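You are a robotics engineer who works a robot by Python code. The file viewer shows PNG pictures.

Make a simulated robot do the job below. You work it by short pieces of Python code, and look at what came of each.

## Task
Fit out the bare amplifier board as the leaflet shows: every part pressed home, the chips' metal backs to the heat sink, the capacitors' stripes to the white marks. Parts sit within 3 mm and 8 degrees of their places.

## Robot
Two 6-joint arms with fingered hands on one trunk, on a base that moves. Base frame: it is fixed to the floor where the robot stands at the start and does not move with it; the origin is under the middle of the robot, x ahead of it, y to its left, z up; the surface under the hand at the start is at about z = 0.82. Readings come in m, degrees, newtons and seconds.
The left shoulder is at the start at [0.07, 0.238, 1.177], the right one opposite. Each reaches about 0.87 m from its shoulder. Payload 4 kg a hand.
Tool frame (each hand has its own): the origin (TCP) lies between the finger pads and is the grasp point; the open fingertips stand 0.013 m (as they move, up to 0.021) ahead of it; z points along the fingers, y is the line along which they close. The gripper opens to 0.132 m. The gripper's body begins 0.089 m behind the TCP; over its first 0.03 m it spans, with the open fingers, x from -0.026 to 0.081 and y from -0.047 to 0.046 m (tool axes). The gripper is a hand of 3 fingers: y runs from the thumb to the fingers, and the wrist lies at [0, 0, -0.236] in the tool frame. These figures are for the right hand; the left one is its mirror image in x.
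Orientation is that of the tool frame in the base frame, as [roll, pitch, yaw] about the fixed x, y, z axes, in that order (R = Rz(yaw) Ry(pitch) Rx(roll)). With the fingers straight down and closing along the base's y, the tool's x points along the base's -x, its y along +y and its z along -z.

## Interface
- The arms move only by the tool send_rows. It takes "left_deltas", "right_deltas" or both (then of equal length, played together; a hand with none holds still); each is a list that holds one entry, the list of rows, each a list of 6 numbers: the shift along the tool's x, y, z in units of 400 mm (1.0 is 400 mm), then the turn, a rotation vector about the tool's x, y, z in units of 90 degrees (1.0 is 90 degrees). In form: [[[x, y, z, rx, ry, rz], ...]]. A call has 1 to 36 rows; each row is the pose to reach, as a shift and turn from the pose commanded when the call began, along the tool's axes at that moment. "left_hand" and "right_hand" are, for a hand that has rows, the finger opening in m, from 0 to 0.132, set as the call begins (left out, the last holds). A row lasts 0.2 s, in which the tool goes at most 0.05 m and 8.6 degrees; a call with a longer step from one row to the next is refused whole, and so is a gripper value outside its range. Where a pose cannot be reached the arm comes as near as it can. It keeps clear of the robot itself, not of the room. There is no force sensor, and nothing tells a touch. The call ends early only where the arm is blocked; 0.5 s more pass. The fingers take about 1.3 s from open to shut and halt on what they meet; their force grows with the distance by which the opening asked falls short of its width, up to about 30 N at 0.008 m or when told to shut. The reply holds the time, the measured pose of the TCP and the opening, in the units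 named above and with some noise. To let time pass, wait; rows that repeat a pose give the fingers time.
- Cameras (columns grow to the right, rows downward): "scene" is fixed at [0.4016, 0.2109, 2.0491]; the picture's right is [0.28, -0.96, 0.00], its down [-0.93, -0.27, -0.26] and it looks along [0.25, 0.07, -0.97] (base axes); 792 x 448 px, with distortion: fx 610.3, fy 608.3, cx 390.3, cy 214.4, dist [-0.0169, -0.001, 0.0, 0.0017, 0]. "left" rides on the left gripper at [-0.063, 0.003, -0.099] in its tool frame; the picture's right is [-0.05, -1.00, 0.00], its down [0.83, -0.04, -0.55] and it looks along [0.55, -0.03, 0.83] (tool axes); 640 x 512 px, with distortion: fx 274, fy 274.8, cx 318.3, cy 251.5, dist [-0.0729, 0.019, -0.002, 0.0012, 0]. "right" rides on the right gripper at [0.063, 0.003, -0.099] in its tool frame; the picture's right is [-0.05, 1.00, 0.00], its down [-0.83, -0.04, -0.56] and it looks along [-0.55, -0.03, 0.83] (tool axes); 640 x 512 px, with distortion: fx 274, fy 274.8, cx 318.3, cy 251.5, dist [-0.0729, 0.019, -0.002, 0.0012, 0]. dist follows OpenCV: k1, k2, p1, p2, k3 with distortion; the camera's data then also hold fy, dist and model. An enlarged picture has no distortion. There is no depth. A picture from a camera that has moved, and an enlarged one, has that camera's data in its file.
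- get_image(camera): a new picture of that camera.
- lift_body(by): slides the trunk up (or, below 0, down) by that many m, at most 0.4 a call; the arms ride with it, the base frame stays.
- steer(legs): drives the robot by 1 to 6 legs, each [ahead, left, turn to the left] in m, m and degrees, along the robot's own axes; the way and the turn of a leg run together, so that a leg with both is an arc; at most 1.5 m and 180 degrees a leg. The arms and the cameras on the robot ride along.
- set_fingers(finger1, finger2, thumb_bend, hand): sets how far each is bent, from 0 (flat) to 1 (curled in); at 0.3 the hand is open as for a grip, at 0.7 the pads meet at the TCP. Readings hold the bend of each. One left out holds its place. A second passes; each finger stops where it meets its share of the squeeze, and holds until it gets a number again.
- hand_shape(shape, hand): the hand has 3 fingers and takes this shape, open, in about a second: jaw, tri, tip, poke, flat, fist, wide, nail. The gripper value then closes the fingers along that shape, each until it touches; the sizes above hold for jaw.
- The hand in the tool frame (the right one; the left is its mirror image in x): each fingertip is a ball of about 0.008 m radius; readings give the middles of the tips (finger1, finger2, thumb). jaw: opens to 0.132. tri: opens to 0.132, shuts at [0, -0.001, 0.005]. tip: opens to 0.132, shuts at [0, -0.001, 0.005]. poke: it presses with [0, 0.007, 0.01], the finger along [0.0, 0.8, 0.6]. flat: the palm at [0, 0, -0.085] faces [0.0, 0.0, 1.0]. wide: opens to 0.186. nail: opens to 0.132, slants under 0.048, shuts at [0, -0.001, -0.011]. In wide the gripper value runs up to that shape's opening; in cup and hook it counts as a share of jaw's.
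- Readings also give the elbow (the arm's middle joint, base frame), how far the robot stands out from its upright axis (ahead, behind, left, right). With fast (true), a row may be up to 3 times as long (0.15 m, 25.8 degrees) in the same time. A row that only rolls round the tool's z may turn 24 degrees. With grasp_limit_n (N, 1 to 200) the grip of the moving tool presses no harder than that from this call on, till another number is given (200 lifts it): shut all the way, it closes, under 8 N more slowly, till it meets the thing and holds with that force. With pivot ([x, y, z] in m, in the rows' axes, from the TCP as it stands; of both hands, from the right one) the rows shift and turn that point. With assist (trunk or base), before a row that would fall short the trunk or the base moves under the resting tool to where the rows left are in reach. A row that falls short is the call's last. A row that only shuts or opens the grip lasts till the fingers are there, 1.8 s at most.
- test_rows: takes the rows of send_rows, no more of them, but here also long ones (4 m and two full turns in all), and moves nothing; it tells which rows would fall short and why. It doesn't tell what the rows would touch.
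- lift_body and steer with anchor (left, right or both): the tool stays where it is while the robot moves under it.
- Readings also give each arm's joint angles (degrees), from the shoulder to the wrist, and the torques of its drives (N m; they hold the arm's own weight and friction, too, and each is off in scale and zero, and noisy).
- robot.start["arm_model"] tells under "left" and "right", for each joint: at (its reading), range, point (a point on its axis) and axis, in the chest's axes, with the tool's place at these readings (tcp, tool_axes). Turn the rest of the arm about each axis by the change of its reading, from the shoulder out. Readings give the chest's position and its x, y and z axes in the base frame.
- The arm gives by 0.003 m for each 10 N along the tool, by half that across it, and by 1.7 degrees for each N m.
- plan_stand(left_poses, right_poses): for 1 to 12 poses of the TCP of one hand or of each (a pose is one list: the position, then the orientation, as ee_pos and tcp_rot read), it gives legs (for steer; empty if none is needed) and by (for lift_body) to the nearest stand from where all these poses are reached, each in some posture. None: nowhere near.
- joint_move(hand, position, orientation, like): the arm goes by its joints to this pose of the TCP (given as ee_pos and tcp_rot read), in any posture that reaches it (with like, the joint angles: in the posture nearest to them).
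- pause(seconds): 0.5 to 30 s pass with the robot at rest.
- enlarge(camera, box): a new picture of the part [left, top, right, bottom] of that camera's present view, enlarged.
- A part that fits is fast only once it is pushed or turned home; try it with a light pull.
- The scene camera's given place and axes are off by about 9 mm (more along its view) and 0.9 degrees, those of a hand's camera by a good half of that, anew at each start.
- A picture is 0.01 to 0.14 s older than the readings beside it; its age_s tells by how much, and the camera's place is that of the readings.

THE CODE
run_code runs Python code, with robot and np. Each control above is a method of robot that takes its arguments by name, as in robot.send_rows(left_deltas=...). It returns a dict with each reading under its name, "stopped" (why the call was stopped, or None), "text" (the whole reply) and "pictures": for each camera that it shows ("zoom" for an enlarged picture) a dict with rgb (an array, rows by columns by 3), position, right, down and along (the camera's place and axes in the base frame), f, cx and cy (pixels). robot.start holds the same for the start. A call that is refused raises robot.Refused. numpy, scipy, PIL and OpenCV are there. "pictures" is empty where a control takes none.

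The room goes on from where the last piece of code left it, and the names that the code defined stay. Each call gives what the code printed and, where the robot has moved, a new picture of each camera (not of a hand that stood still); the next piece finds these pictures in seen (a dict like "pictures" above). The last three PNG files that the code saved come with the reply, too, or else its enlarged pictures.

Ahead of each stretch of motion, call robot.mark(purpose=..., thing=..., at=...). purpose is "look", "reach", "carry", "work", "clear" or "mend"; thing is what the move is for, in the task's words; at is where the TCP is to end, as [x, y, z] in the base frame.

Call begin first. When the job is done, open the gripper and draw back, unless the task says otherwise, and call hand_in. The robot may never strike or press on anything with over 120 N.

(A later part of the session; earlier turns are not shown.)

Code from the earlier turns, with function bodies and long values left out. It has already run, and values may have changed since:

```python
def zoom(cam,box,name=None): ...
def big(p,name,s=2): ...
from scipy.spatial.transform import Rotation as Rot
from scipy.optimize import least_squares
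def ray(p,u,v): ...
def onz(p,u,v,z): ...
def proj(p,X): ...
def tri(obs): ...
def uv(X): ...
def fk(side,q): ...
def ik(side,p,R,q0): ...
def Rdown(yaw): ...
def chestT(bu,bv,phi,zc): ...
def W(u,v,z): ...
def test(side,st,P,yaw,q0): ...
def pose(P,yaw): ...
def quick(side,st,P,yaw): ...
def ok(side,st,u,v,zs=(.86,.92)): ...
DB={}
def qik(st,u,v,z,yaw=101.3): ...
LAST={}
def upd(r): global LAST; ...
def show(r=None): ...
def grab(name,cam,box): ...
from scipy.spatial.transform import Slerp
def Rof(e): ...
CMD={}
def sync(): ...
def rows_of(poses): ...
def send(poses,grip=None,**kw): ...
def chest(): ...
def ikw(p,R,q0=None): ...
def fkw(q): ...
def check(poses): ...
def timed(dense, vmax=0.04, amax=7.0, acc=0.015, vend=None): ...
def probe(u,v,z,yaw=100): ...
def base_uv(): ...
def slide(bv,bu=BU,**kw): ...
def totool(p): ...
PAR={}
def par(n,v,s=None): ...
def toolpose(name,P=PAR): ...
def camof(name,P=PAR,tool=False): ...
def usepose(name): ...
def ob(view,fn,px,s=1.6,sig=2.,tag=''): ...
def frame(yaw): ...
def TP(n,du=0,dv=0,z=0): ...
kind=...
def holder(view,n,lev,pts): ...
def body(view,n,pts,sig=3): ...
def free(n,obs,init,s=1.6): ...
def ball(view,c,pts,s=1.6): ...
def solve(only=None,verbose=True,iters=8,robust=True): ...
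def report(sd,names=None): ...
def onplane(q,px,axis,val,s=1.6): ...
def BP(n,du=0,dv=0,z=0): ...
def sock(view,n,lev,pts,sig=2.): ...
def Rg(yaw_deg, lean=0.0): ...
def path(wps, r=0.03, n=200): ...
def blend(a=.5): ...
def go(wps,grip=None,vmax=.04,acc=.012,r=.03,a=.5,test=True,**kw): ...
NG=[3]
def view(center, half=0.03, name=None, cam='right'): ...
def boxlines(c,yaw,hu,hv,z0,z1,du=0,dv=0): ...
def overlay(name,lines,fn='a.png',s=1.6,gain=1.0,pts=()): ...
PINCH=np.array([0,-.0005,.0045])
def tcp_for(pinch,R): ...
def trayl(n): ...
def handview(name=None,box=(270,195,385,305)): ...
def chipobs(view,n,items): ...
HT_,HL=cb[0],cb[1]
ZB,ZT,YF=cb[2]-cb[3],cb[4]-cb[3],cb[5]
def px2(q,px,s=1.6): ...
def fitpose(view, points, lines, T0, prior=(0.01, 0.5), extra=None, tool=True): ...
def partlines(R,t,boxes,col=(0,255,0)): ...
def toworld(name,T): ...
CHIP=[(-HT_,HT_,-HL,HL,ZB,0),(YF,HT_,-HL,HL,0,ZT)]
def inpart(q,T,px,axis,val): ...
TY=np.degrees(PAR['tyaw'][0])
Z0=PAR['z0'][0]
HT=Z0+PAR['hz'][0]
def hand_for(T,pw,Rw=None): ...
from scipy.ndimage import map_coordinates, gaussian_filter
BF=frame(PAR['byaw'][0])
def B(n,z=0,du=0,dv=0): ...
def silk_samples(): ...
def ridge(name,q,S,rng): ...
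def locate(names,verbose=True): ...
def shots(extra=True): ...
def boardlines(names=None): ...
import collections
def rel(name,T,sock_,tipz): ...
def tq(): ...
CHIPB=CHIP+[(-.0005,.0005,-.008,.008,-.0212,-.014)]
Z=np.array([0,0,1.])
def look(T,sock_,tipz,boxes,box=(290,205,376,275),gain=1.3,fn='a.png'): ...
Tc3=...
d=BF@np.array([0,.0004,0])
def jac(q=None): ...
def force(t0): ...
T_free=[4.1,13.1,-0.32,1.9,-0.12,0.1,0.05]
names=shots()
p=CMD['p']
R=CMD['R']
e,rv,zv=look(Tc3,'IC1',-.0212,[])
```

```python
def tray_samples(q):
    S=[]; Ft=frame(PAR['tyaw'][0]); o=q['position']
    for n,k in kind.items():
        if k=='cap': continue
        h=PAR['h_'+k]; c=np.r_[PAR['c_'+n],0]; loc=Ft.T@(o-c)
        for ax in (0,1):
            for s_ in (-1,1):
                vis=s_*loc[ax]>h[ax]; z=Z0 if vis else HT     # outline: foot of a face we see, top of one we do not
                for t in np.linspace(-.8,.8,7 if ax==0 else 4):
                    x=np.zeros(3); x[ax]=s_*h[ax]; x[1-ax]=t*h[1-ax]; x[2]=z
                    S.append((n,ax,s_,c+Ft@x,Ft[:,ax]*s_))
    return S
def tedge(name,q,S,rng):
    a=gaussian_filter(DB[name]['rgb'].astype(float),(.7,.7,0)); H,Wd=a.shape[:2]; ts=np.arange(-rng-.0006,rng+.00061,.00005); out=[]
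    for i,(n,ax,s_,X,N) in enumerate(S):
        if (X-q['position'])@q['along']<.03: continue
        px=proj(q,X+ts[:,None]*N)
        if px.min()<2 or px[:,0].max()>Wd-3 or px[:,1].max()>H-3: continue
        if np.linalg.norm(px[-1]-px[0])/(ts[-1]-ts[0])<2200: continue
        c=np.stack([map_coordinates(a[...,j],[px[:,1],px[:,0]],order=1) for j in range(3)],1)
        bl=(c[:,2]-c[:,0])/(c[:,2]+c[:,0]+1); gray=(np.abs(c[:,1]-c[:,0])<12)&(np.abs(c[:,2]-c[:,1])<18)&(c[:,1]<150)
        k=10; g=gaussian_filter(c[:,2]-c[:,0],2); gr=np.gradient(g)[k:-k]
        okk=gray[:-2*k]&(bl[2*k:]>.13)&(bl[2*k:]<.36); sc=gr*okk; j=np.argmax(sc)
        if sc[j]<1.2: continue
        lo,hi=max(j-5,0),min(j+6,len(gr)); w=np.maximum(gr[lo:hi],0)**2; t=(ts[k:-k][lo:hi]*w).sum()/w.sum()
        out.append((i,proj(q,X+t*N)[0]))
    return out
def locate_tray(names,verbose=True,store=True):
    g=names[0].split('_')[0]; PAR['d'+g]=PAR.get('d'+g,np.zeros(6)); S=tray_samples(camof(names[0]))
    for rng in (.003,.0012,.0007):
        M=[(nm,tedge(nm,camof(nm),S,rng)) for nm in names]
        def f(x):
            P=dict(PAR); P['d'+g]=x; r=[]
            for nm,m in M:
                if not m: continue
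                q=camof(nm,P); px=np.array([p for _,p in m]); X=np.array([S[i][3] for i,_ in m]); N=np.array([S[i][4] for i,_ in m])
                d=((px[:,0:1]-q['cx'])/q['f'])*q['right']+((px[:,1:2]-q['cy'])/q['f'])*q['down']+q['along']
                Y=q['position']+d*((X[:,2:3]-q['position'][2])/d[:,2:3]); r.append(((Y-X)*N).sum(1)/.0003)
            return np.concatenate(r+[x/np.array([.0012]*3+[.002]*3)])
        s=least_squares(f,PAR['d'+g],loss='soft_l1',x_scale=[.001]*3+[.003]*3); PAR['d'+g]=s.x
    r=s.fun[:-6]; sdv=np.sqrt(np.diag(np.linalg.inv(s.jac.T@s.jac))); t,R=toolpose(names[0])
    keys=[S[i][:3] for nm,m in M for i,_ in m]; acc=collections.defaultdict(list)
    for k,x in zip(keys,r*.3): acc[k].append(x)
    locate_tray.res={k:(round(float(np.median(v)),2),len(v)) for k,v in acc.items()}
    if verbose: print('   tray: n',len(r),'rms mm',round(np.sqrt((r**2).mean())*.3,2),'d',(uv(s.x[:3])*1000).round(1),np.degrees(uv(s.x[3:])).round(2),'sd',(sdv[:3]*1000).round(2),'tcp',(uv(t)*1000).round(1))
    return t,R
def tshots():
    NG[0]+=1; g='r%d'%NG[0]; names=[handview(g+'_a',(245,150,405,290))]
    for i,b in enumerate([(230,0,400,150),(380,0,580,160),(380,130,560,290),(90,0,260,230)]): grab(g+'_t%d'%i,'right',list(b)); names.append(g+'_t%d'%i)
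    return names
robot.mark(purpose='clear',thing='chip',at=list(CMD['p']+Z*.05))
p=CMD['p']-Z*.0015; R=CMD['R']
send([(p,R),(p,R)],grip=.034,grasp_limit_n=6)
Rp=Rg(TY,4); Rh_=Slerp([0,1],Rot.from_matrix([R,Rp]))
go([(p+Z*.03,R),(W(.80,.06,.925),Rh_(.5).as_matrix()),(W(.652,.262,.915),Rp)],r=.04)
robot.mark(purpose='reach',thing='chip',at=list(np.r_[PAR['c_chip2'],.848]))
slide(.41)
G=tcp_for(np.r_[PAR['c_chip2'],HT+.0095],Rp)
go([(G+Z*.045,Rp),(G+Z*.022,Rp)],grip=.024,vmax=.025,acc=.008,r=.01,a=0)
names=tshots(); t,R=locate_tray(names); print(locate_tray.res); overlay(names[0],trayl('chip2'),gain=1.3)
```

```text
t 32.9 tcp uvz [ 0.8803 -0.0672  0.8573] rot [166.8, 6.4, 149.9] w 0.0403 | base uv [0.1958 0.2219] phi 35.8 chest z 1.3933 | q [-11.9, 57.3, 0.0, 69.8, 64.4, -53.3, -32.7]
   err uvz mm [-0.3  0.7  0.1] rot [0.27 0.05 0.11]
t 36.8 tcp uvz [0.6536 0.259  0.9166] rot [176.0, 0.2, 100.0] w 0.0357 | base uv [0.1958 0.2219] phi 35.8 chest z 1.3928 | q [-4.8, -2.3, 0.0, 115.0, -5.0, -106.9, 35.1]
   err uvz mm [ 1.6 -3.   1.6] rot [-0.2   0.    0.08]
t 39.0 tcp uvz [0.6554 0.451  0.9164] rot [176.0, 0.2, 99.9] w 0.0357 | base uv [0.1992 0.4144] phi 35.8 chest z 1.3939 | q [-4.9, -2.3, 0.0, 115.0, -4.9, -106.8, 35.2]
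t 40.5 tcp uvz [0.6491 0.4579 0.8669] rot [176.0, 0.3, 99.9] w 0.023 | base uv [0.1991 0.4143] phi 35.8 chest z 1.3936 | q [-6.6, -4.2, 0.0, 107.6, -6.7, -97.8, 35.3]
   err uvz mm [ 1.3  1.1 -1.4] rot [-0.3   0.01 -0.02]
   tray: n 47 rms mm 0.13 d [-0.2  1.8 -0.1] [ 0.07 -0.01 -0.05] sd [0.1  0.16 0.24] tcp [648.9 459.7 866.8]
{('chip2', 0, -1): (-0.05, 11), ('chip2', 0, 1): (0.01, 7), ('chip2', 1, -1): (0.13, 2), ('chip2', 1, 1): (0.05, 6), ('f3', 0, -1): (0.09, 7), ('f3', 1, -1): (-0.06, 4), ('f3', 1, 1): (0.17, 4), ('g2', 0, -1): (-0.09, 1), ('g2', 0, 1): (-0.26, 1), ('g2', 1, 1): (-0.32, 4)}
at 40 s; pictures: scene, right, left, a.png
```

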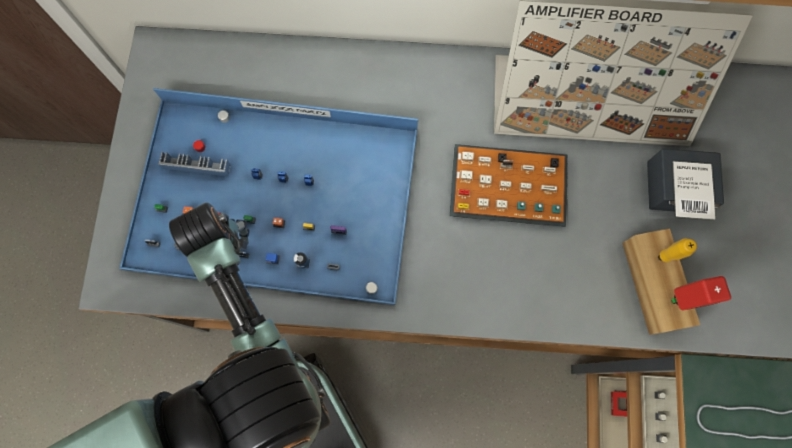

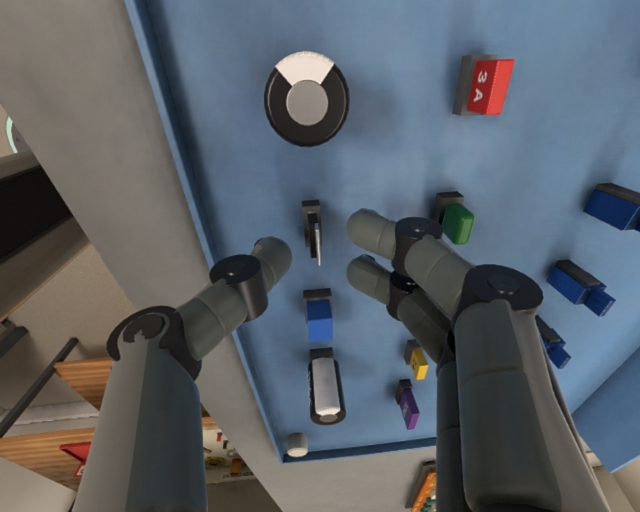

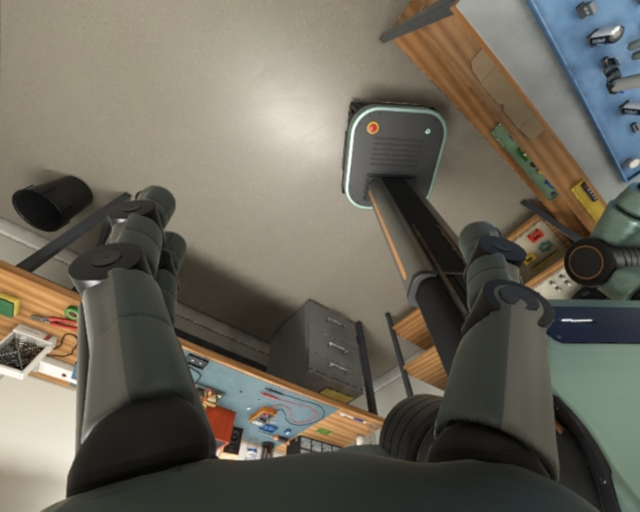

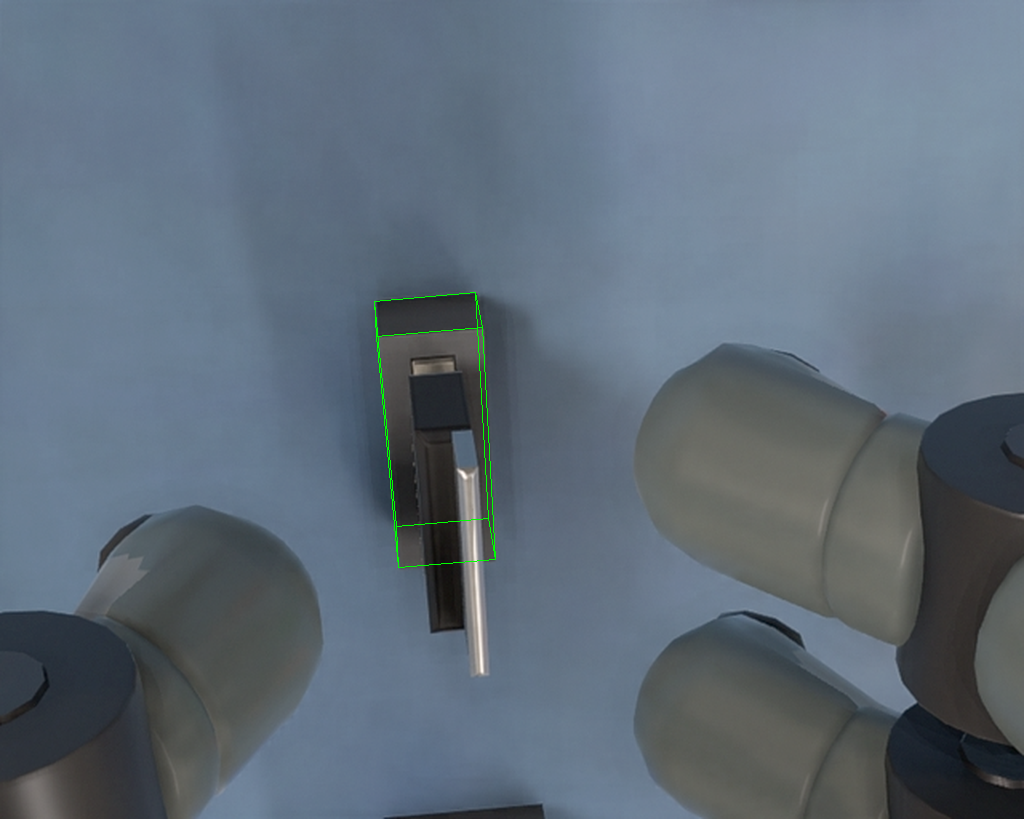

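```python
def descend(t,Rnow,G,Rg_,vmax=.012,**kw):
    # from the seen pose (t,Rnow) to G: the side correction first, then straight down
    d=G-t; dR=Rg_@Rnow.T; p=CMD['p']; Rn=dR@CMD['R']; lat=d*[1,1,0]
    return go([(p+lat+Z*d[2]*.3,Rn),(p+d,Rn)],vmax=vmax,acc=.004,a=0,r=.004,**kw)
robot.mark(purpose='reach',thing='chip',at=list(G))
descend(t,R,G,Rp)
names=tshots(); t,R=locate_tray(names); e=uv(t-G)*1000; print('off',e.round(1))
if abs(e[1])<.9 and abs(e[0])<1.5:
    send([(CMD['p'],CMD['R'])],grip=0.0,grasp_limit_n=6); tq()
n=handview(box=(275,195,375,295)); overlay(n,[],gain=1.4); print(n)
```

```text
t 42.0 tcp uvz [0.6467 0.4536 0.8474] rot [176.0, -0.3, 99.9] w 0.0238 | base uv [0.1991 0.4143] phi 35.8 chest z 1.3936 | q [-7.8, -3.1, 0.0, 105.2, -5.1, -94.1, 36.0]
   err uvz mm [ 0.1 -0.4 -0.5] rot [ 0.07 -0.01 -0.08]
   tray: n 46 rms mm 0.13 d [-0.2  1.  -0.7] [ 0.06  0.02 -0.01] sd [0.09 0.13 0.22] tcp [646.5 454.6 846.7]
off [-1.3 -2.3  0.3]
r18_a
at 42 s; pictures: scene, right, a.png
```

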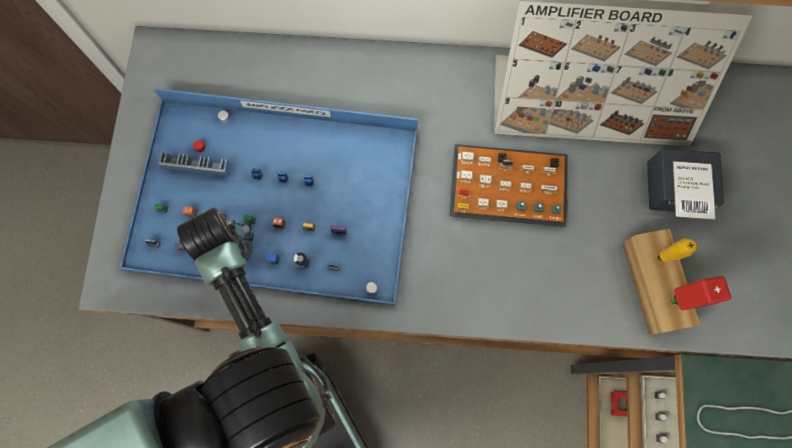

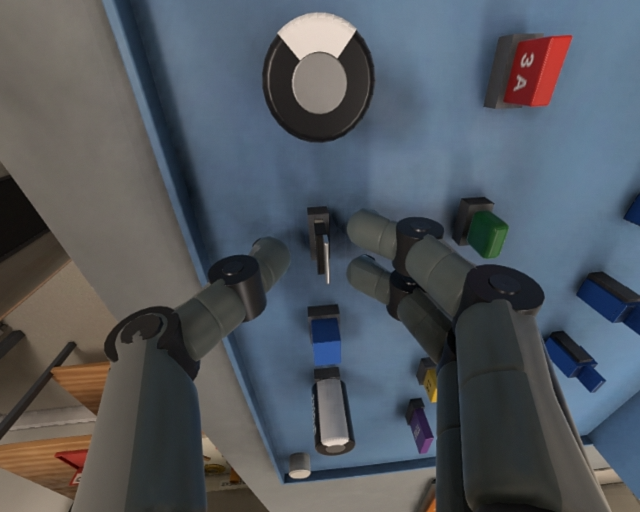

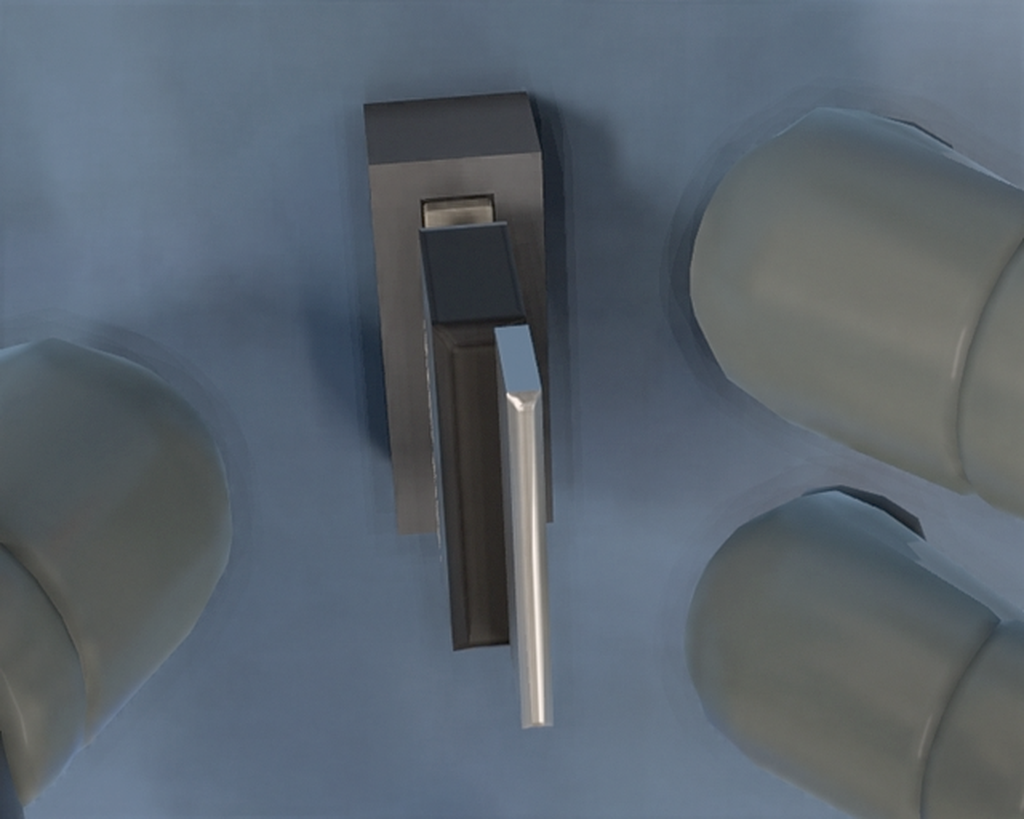

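```python
qa=[-6.6,-4.2,0,107.6,-6.7,-97.8,35.3]; qb=LAST['right_joint angles']; print('fk step',(uv(fkw(qb)[0]-fkw(qa)[0])*1000).round(1))
def nudge(t,G,frac=.6,n=3,**kw):
    d=(G-t)*frac; p=CMD['p']; R=CMD['R']; print('   nudge',(uv(d)*1000).round(1))
    return send([(p+d*(k+1)/n,R) for k in range(n)],**kw)
nudge(t,G*[1,1,0]+t*[0,0,1],.6); t0=t
print('fk step',(uv(fkw(LAST['right_joint angles'])[0]-fkw(qb)[0])*1000).round(1))
names=tshots(); t,R=locate_tray(names); e=uv(t-G)*1000; print('moved',(uv(t-t0)*1000).round(1),'off',e.round(1))
if abs(e[1])<.9 and abs(e[0])<1.5:
    send([(CMD['p'],CMD['R'])],grip=0.0,grasp_limit_n=6); tq()
n=handview(box=(275,195,375,295)); overlay(n,[],gain=1.4); print(n)
```

```text
fk step [ -2.6  -4.6 -20. ]
   nudge [0.8 1.4 0. ]
t 42.9 tcp uvz [0.6473 0.4547 0.8465] rot [176.0, -0.3, 99.9] w 0.0238 | base uv [0.1991 0.4143] phi 35.8 chest z 1.3936 | q [-7.5, -3.2, 0.0, 104.9, -5.2, -94.0, 36.0]
   err uvz mm [-0.1 -0.6 -1.4] rot [ 0.07 -0.01 -0.08]
fk step [ 1.4  1.7 -0. ]
   tray: n 44 rms mm 0.13 d [0.2 1.3 0.1] [0.06 0.01 0.  ] sd [0.09 0.13 0.22] tcp [647.6 456.  846.6]
moved [ 1.1  1.4 -0.1] off [-0.2 -0.8  0.2]
t 44.3 tcp uvz [0.6474 0.4546 0.8466] rot [176.0, -0.3, 99.9] w 0.002 | base uv [0.1991 0.4143] phi 35.8 chest z 1.3936 | q [-7.5, -3.2, 0.0, 105.0, -5.2, -94.0, 36.0]
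   err uvz mm [-0.  -0.7 -1.3] rot [ 0.07 -0.01 -0.08]
   torques [4.46, -1.76, -0.21, 5.63, -0.09, 0.03, 0.08] tips [[0.0127, 0.009, 0.0046], [-0.0127, 0.0075, 0.0051], [0.0, -0.0087, 0.0038]]
r20_a
at 44 s; pictures: scene, right, a.png
```

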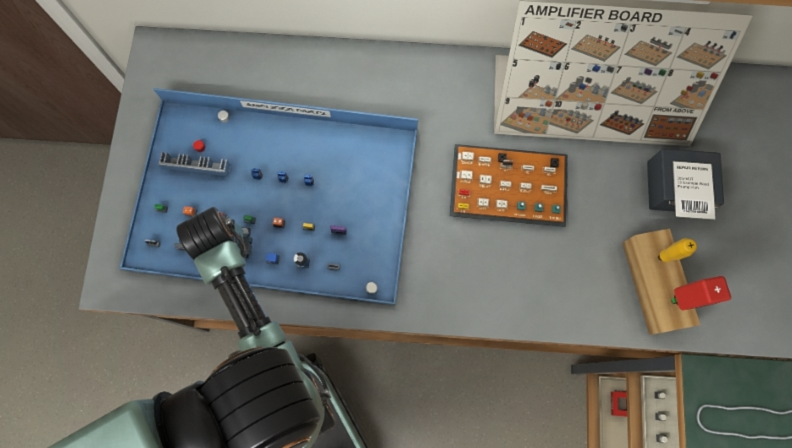

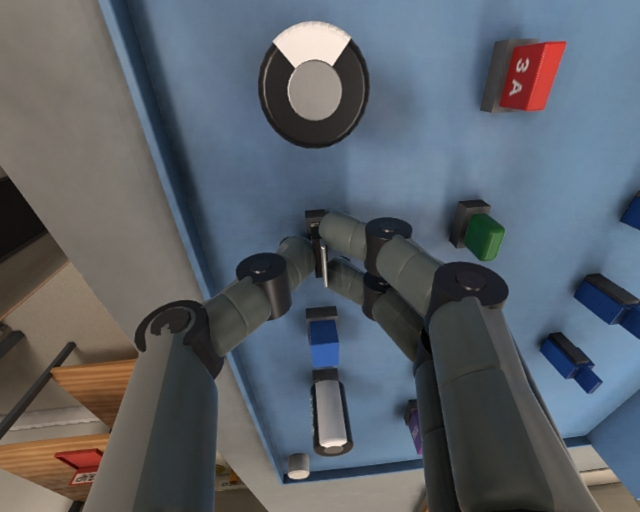

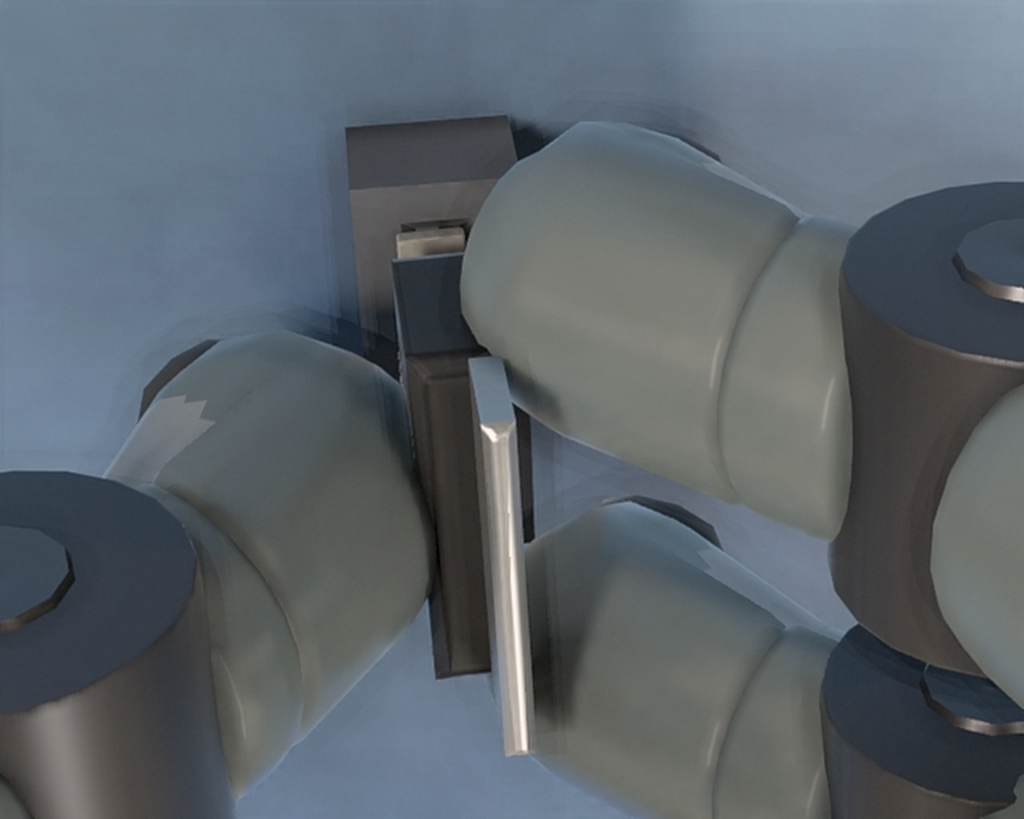

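```python
robot.mark(purpose='carry',thing='chip',at=list(CMD['p']+Z*.06))
go([(CMD['p']+Z*.062,CMD['R'])],vmax=.015,acc=.004,a=0); tq()
n=handview(box=(275,195,375,295)); overlay(n,[],gain=1.5); print(n)
```

```text
t 46.2 tcp uvz [0.6465 0.4559 0.9099] rot [176.0, -0.3, 99.9] w 0.0021 | base uv [0.1991 0.4143] phi 35.8 chest z 1.3936 | q [-6.1, -4.2, 0.0, 115.0, -6.5, -105.3, 34.5]
   err uvz mm [-1.   0.6  0. ] rot [ 0.07 -0.01 -0.08]
   torques [5.61, -1.03, -0.3, 5.56, -0.02, -0.11, 0.07] tips [[0.012, 0.0079, 0.0043], [-0.0127, 0.0075, 0.0051], [0.0, -0.0087, 0.0038]]
r21_a
at 46 s; pictures: scene, right, a.png
```

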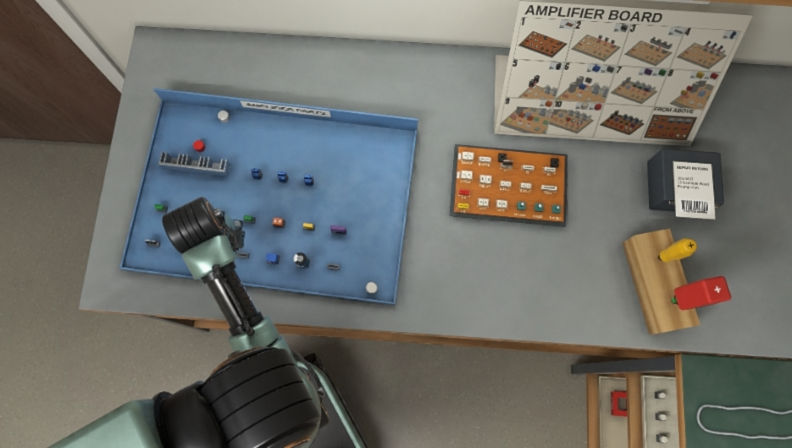

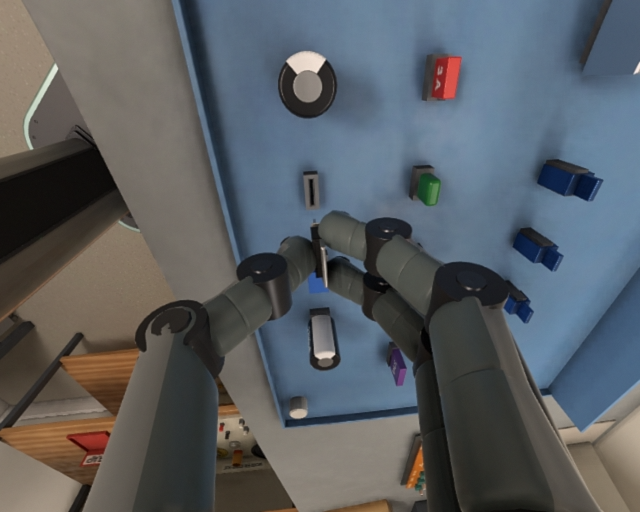

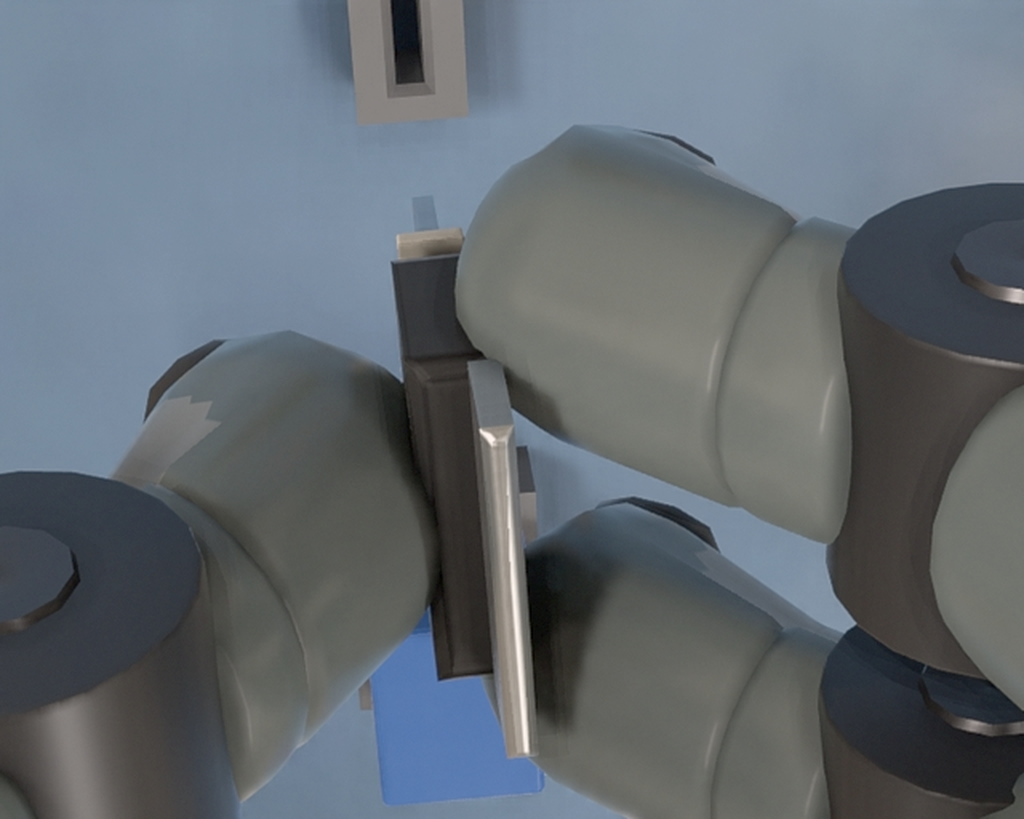

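```python
def T_nom(lean,top_above_pinch):
    Rt_=Rg(0,lean).T; return Rt_,PINCH+Rt_@np.array([0,0,top_above_pinch])
def eul(T,lean=0): return np.degrees(Rot.from_matrix(Rg(0,lean)@T[0]).as_rotvec()).round(1)
Tc=fitpose(n,[((-HT_,HL,ZB),(392,263)),((-HT_,HL,0),(406,361)),((YF,HL,0),(468,362)),((YF,HL,ZT),(479,429)),((HT_,HL,ZT),(515,426)),((YF,-HL,ZT),(507,758)),((HT_,-HL,ZT),(537,755)),((-HT_,-HL,0),(437,680)),((0,.0083,-.0212),(422,196))],[],T_nom(4,.0048),prior=(.0012,.05)); print(eul(Tc,4))
def to_board(T,sock_,tipz,bv,clear=.018,zc=.915,via=None):
    ph,Rh=hand_for(T,B(sock_,.008+clear-tipz)); robot.mark(purpose='carry',thing=THING,at=list(ph))
    if bv is not None: slide(bv)
    top=ph.copy(); top[2]=max(zc,ph[2]+.022)
    go((via or [])+[(top,Rh),(ph,Rh)],vmax=.04,acc=.007,r=.02,a=0)
THING='chip'
to_board(Tc,'IC2',-.0212,.165)
e,rv,zv=look(Tc,'IC2',-.0212,CHIPB,box=(262,175,392,295))
```

```text
res [ 0.4  0.7  0.6  1.1 -1.1 -2.4  0.3  0.6  0.1  0.2 -1.  -0.2  0.1 -0.5  0.5  0.7 -0.1 -0.3  0.6  0.1 -0.1  0.3 -0.2 -0.3]
t mm [ 0.7 -0.  -0.4] sd [0.2 0.  0.3] rot sd [0.2 0.3 0.2]
[-0.6  0.9  0.9]
t 48.7 tcp uvz [0.647  0.2072 0.9096] rot [176.0, -0.3, 99.9] w 0.0021 | base uv [0.197  0.1685] phi 35.7 chest z 1.3938 | q [-6.1, -4.2, 0.0, 114.9, -6.5, -105.3, 34.5]
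t 53.0 tcp uvz [ 0.8892 -0.11    0.8838] rot [175.0, -0.5, 100.4] w 0.0021 | base uv [0.1971 0.1687] phi 35.7 chest z 1.3945 | q [0.8, 54.0, 0.0, 66.8, 54.9, -72.5, 17.8]
   err uvz mm [-0.2  1.   0.3] rot [-0.07 -0.08 -0.13]
   located: n 189 rms mm 0.13 d [1.2 0.5 0.8] [0.12 0.05 0.11] sd [0.09 0.12 0.12] tcp [ 890.4 -109.5  884.6]
   tip rel socket mm [ 1.   1.5 27.1] rot [ 0.1 -0.  -0. ]
   view r22_z
at 53 s; pictures: scene, right, left, a.png
```

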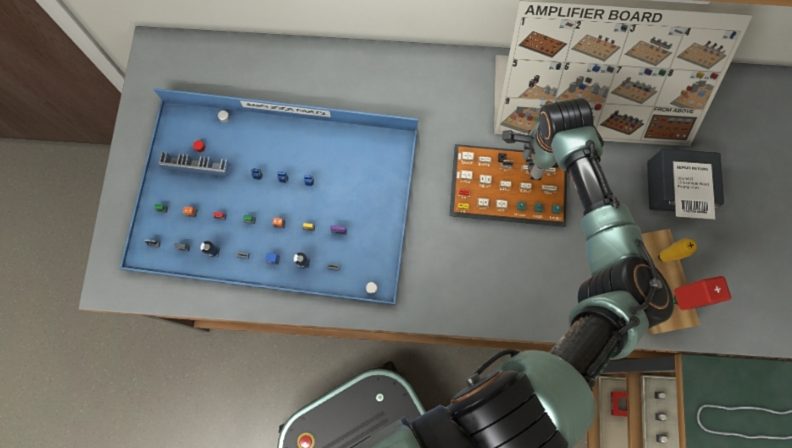

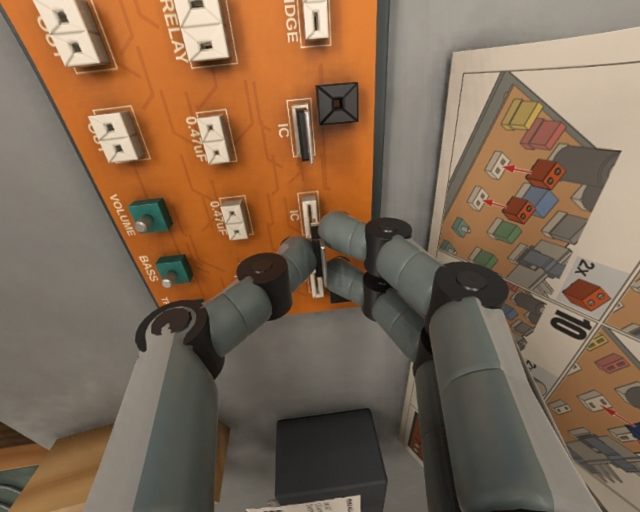

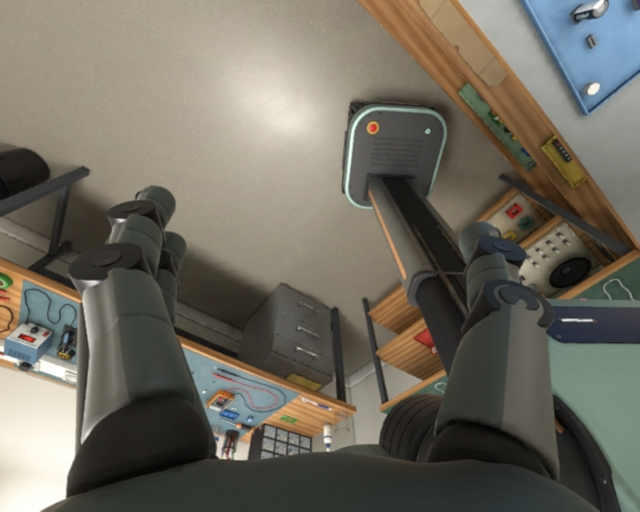

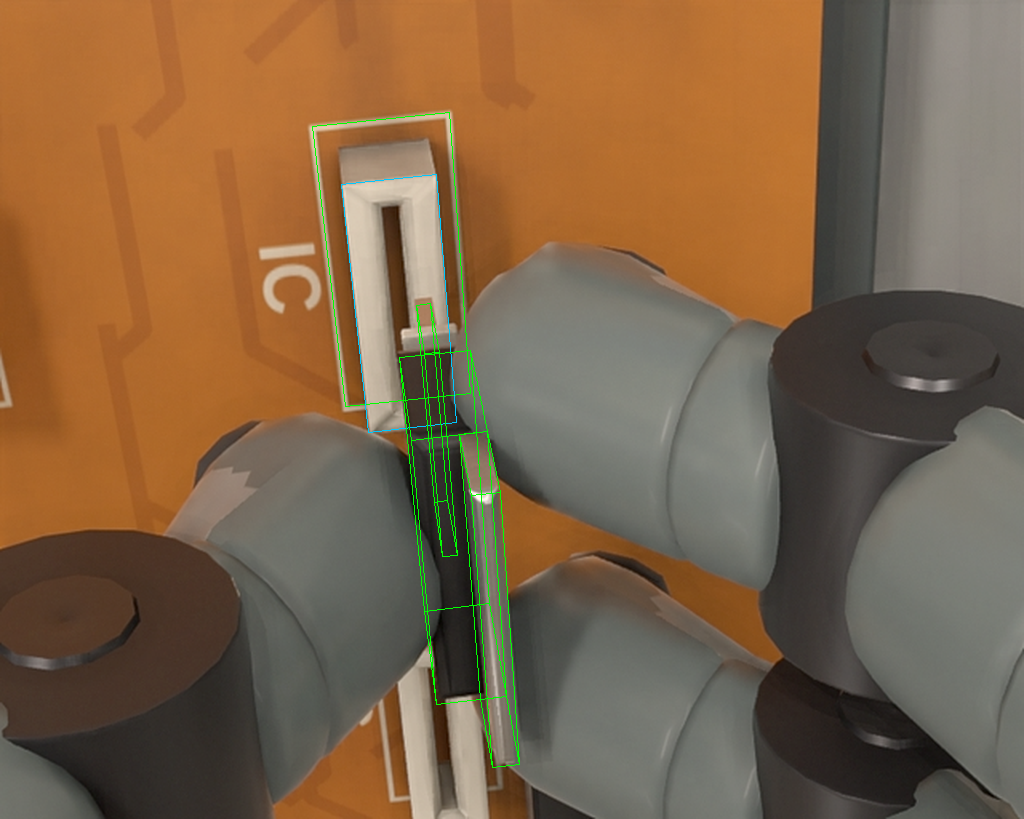

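```python
def to_mouth(e,rv=None,z=.0098):
    d=BF@np.array([-e[0],-e[1],0]); dz=Z*(z-e[2]); p=CMD['p']; R=CMD['R']
    go([(p+d+dz*.5,R),(p+d+dz,R)],vmax=.008,acc=.003,a=0,r=.004,test=False)
def enter(T,sock_,tipz,z=.004,tol=.0016,**kw):
    global T_free,ZC
    names=shots(); locate(names); e,rv=rel(names[0],T,sock_,tipz); T_free=list(LAST['right_joint torques'])
    d=BF@np.array([-e[0],-e[1],0]); p=CMD['p']; R=CMD['R']; ZC=p[2]-e[2]   # commanded height at which the tip would meet the board
    rows=[(p+d*.5,R),(p+d,R)] if np.linalg.norm(d)>.0006 else []
    n=int(np.ceil((e[2]-z)/.002)); rows+=[(p+d+Z*(z-e[2])*(k+1)/n,R) for k in range(n)]
    robot.mark(purpose='work',thing=THING,at=list(rows[-1][0])); send(rows,**kw); force(T_free)
def pz(zs,**kw):
    p=CMD['p']*[1,1,0]; R=CMD['R']; send([(p+Z*(ZC+z/1000),R) for z in zs],**kw); force(T_free)
Tc=(Tc[0],Tc[1]+np.array([.0003,0,.0001]))
e,rv=rel(zv,Tc,'IC2',-.0212)
to_mouth(e); enter(Tc,'IC2',-.0212,z=.003); tq()
e,rv,zv=look(Tc,'IC2',-.0212,CHIPB,box=(275,195,375,295))
```

```text
tip rel socket mm [ 1.   1.8 27. ] rot [ 0.1 -0.  -0. ]
t 54.3 tcp uvz [ 0.8896 -0.1114  0.8653] rot [175.2, -0.6, 100.5] w 0.0021 | base uv [0.1971 0.1687] phi 35.7 chest z 1.3945 | q [2.6, 51.5, 0.0, 63.0, 52.9, -71.2, 15.3]
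   err uvz mm [ 1.3  1.4 -1.1] rot [ 0.03  0.12 -0.02]
   located: n 158 rms mm 0.11 d [ 0.4 -0.1  0.7] [ 0.06  0.04 -0.02] sd [0.06 0.07 0.1 ] tcp [ 890.  -111.5  866. ]
   tip rel socket mm [ 0.6 -0.1  8.4] rot [ 0.1  0.2 -0. ]
t 55.4 tcp uvz [ 0.8877 -0.1109  0.8633] rot [174.9, -0.4, 100.6] w 0.0023 | base uv [0.197  0.1686] phi 35.7 chest z 1.3941 | q [2.7, 51.0, 0.0, 62.7, 52.4, -70.8, 15.1]
   err uvz mm [-0.1  1.8  2.3] rot [-0.17 -0.18  0.07]
   hand pushes with uvz N [-0.8  1.2 -4.8]
   torques [4.45, 10.43, -0.28, 2.7, 0.19, -0.07, 0.05] tips [[0.012, 0.0079, 0.0043], [-0.0127, 0.0075, 0.0051], [0.0, -0.0087, 0.0038]]
   located: n 147 rms mm 0.11 d [ 1.6 -0.2  0.1] [ 0.13  0.11 -0.05] sd [0.06 0.07 0.1 ] tcp [ 889.3 -111.1  863.4]
   tip rel socket mm [-0.1  0.2  5.8] rot [-0.  -0.1  0. ]
   view r24_z
at 55 s; pictures: scene, right, a.png
```

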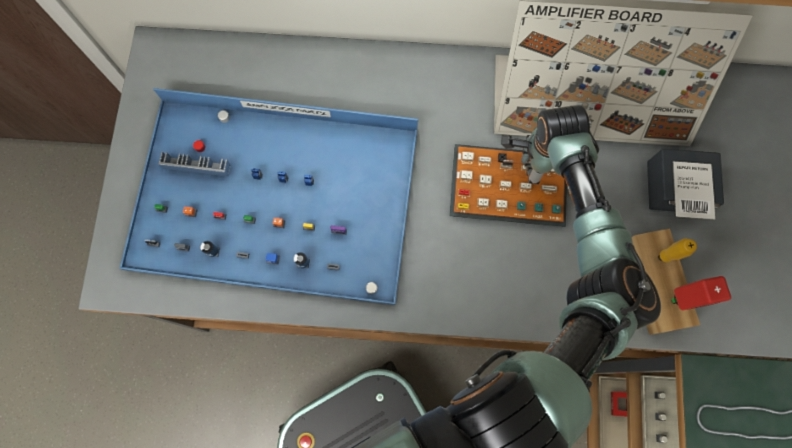

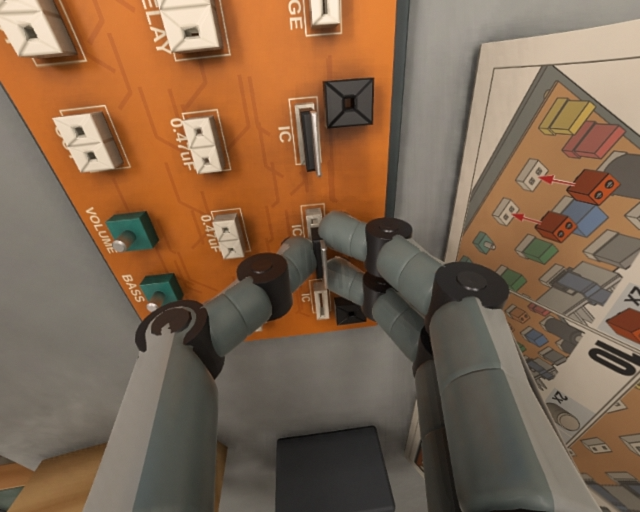

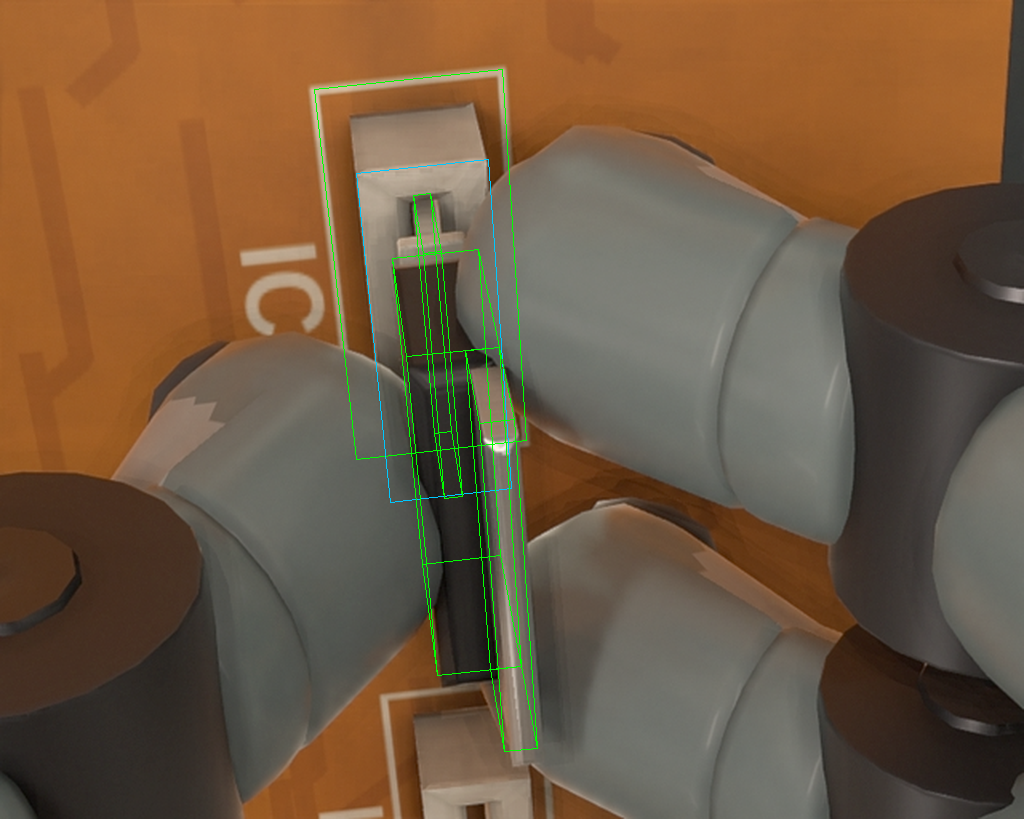

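```python
pz([1.5,0,-1.5,-3,-4.5,-5.5,-5.5],grip=0.0,grasp_limit_n=12); tq()
def seated(sock_,boxes,ztop,box=(275,195,375,295),gain=1.3,fn='a.png'):
    names=shots(); t,R=locate(names); z=names[0][:-1]+'z'; grab(z,'right',list(box)); overlay(z,partlines(BF,B(sock_,ztop),boxes),fn,gain=gain); print('   view',z); return z
zv=seated('IC2',CHIP,.0222)
```

```text
t 57.0 tcp uvz [ 0.8874 -0.1111  0.8573] rot [174.8, -0.4, 100.6] w 0.0024 | base uv [0.1971 0.1687] phi 35.7 chest z 1.394 | q [3.2, 50.2, 0.0, 61.5, 51.7, -70.1, 14.4]
   err uvz mm [-0.3  1.5  4.8] rot [-0.18 -0.28  0.07]
   hand pushes with uvz N [ -0.5   0.8 -10.5]
   torques [3.31, 8.12, -0.37, 1.3, 0.02, -0.22, 0.02] tips [[0.012, 0.0079, 0.0043], [-0.0127, 0.0075, 0.0051], [0.0002, -0.0078, 0.0029]]
   located: n 126 rms mm 0.11 d [ 1.7 -0.  -0.1] [ 0.11  0.11 -0.07] sd [0.05 0.06 0.09] tcp [ 889.1 -111.2  857.2]
   view r25_z
at 57 s; pictures: scene, right, a.png
```

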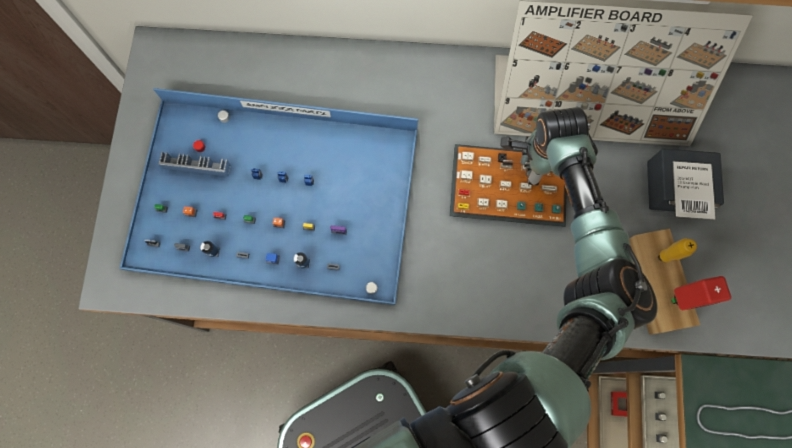

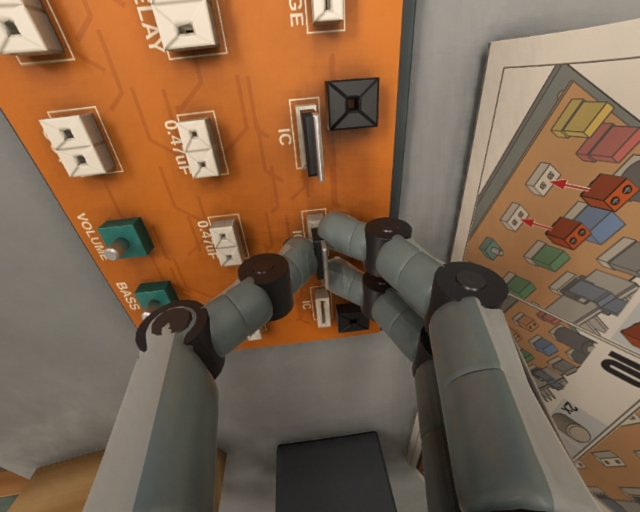

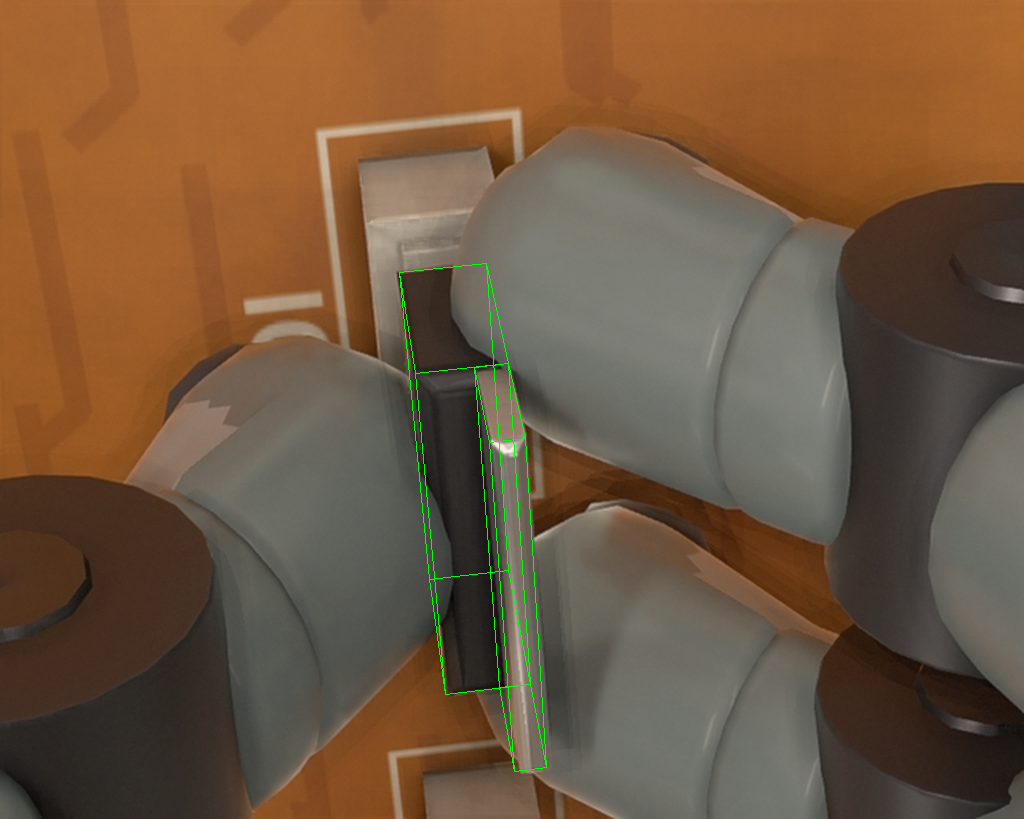

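```python
pz([-7.5,-7.5,-4,0,2.5,4,4])
zv=seated('IC2',CHIP,.0222)
```

```text
t 58.9 tcp uvz [ 0.8885 -0.111   0.8588] rot [175.2, -0.5, 100.5] w 0.0007 | base uv [0.1971 0.1687] phi 35.7 chest z 1.393 | q [2.7, 50.8, 0.0, 62.4, 52.3, -70.6, 14.9]
   err uvz mm [ 0.7  1.6 -3.2] rot [-0.07  0.12 -0.02]
   hand pushes with uvz N [-0.1  0.2  3.9]
   located: n 135 rms mm 0.11 d [ 0.7 -0.2  0.5] [ 0.16  0.09 -0.  ] sd [0.05 0.06 0.09] tcp [ 889.2 -111.2  859.3]
   view r26_z
at 59 s; pictures: scene, a.png
```

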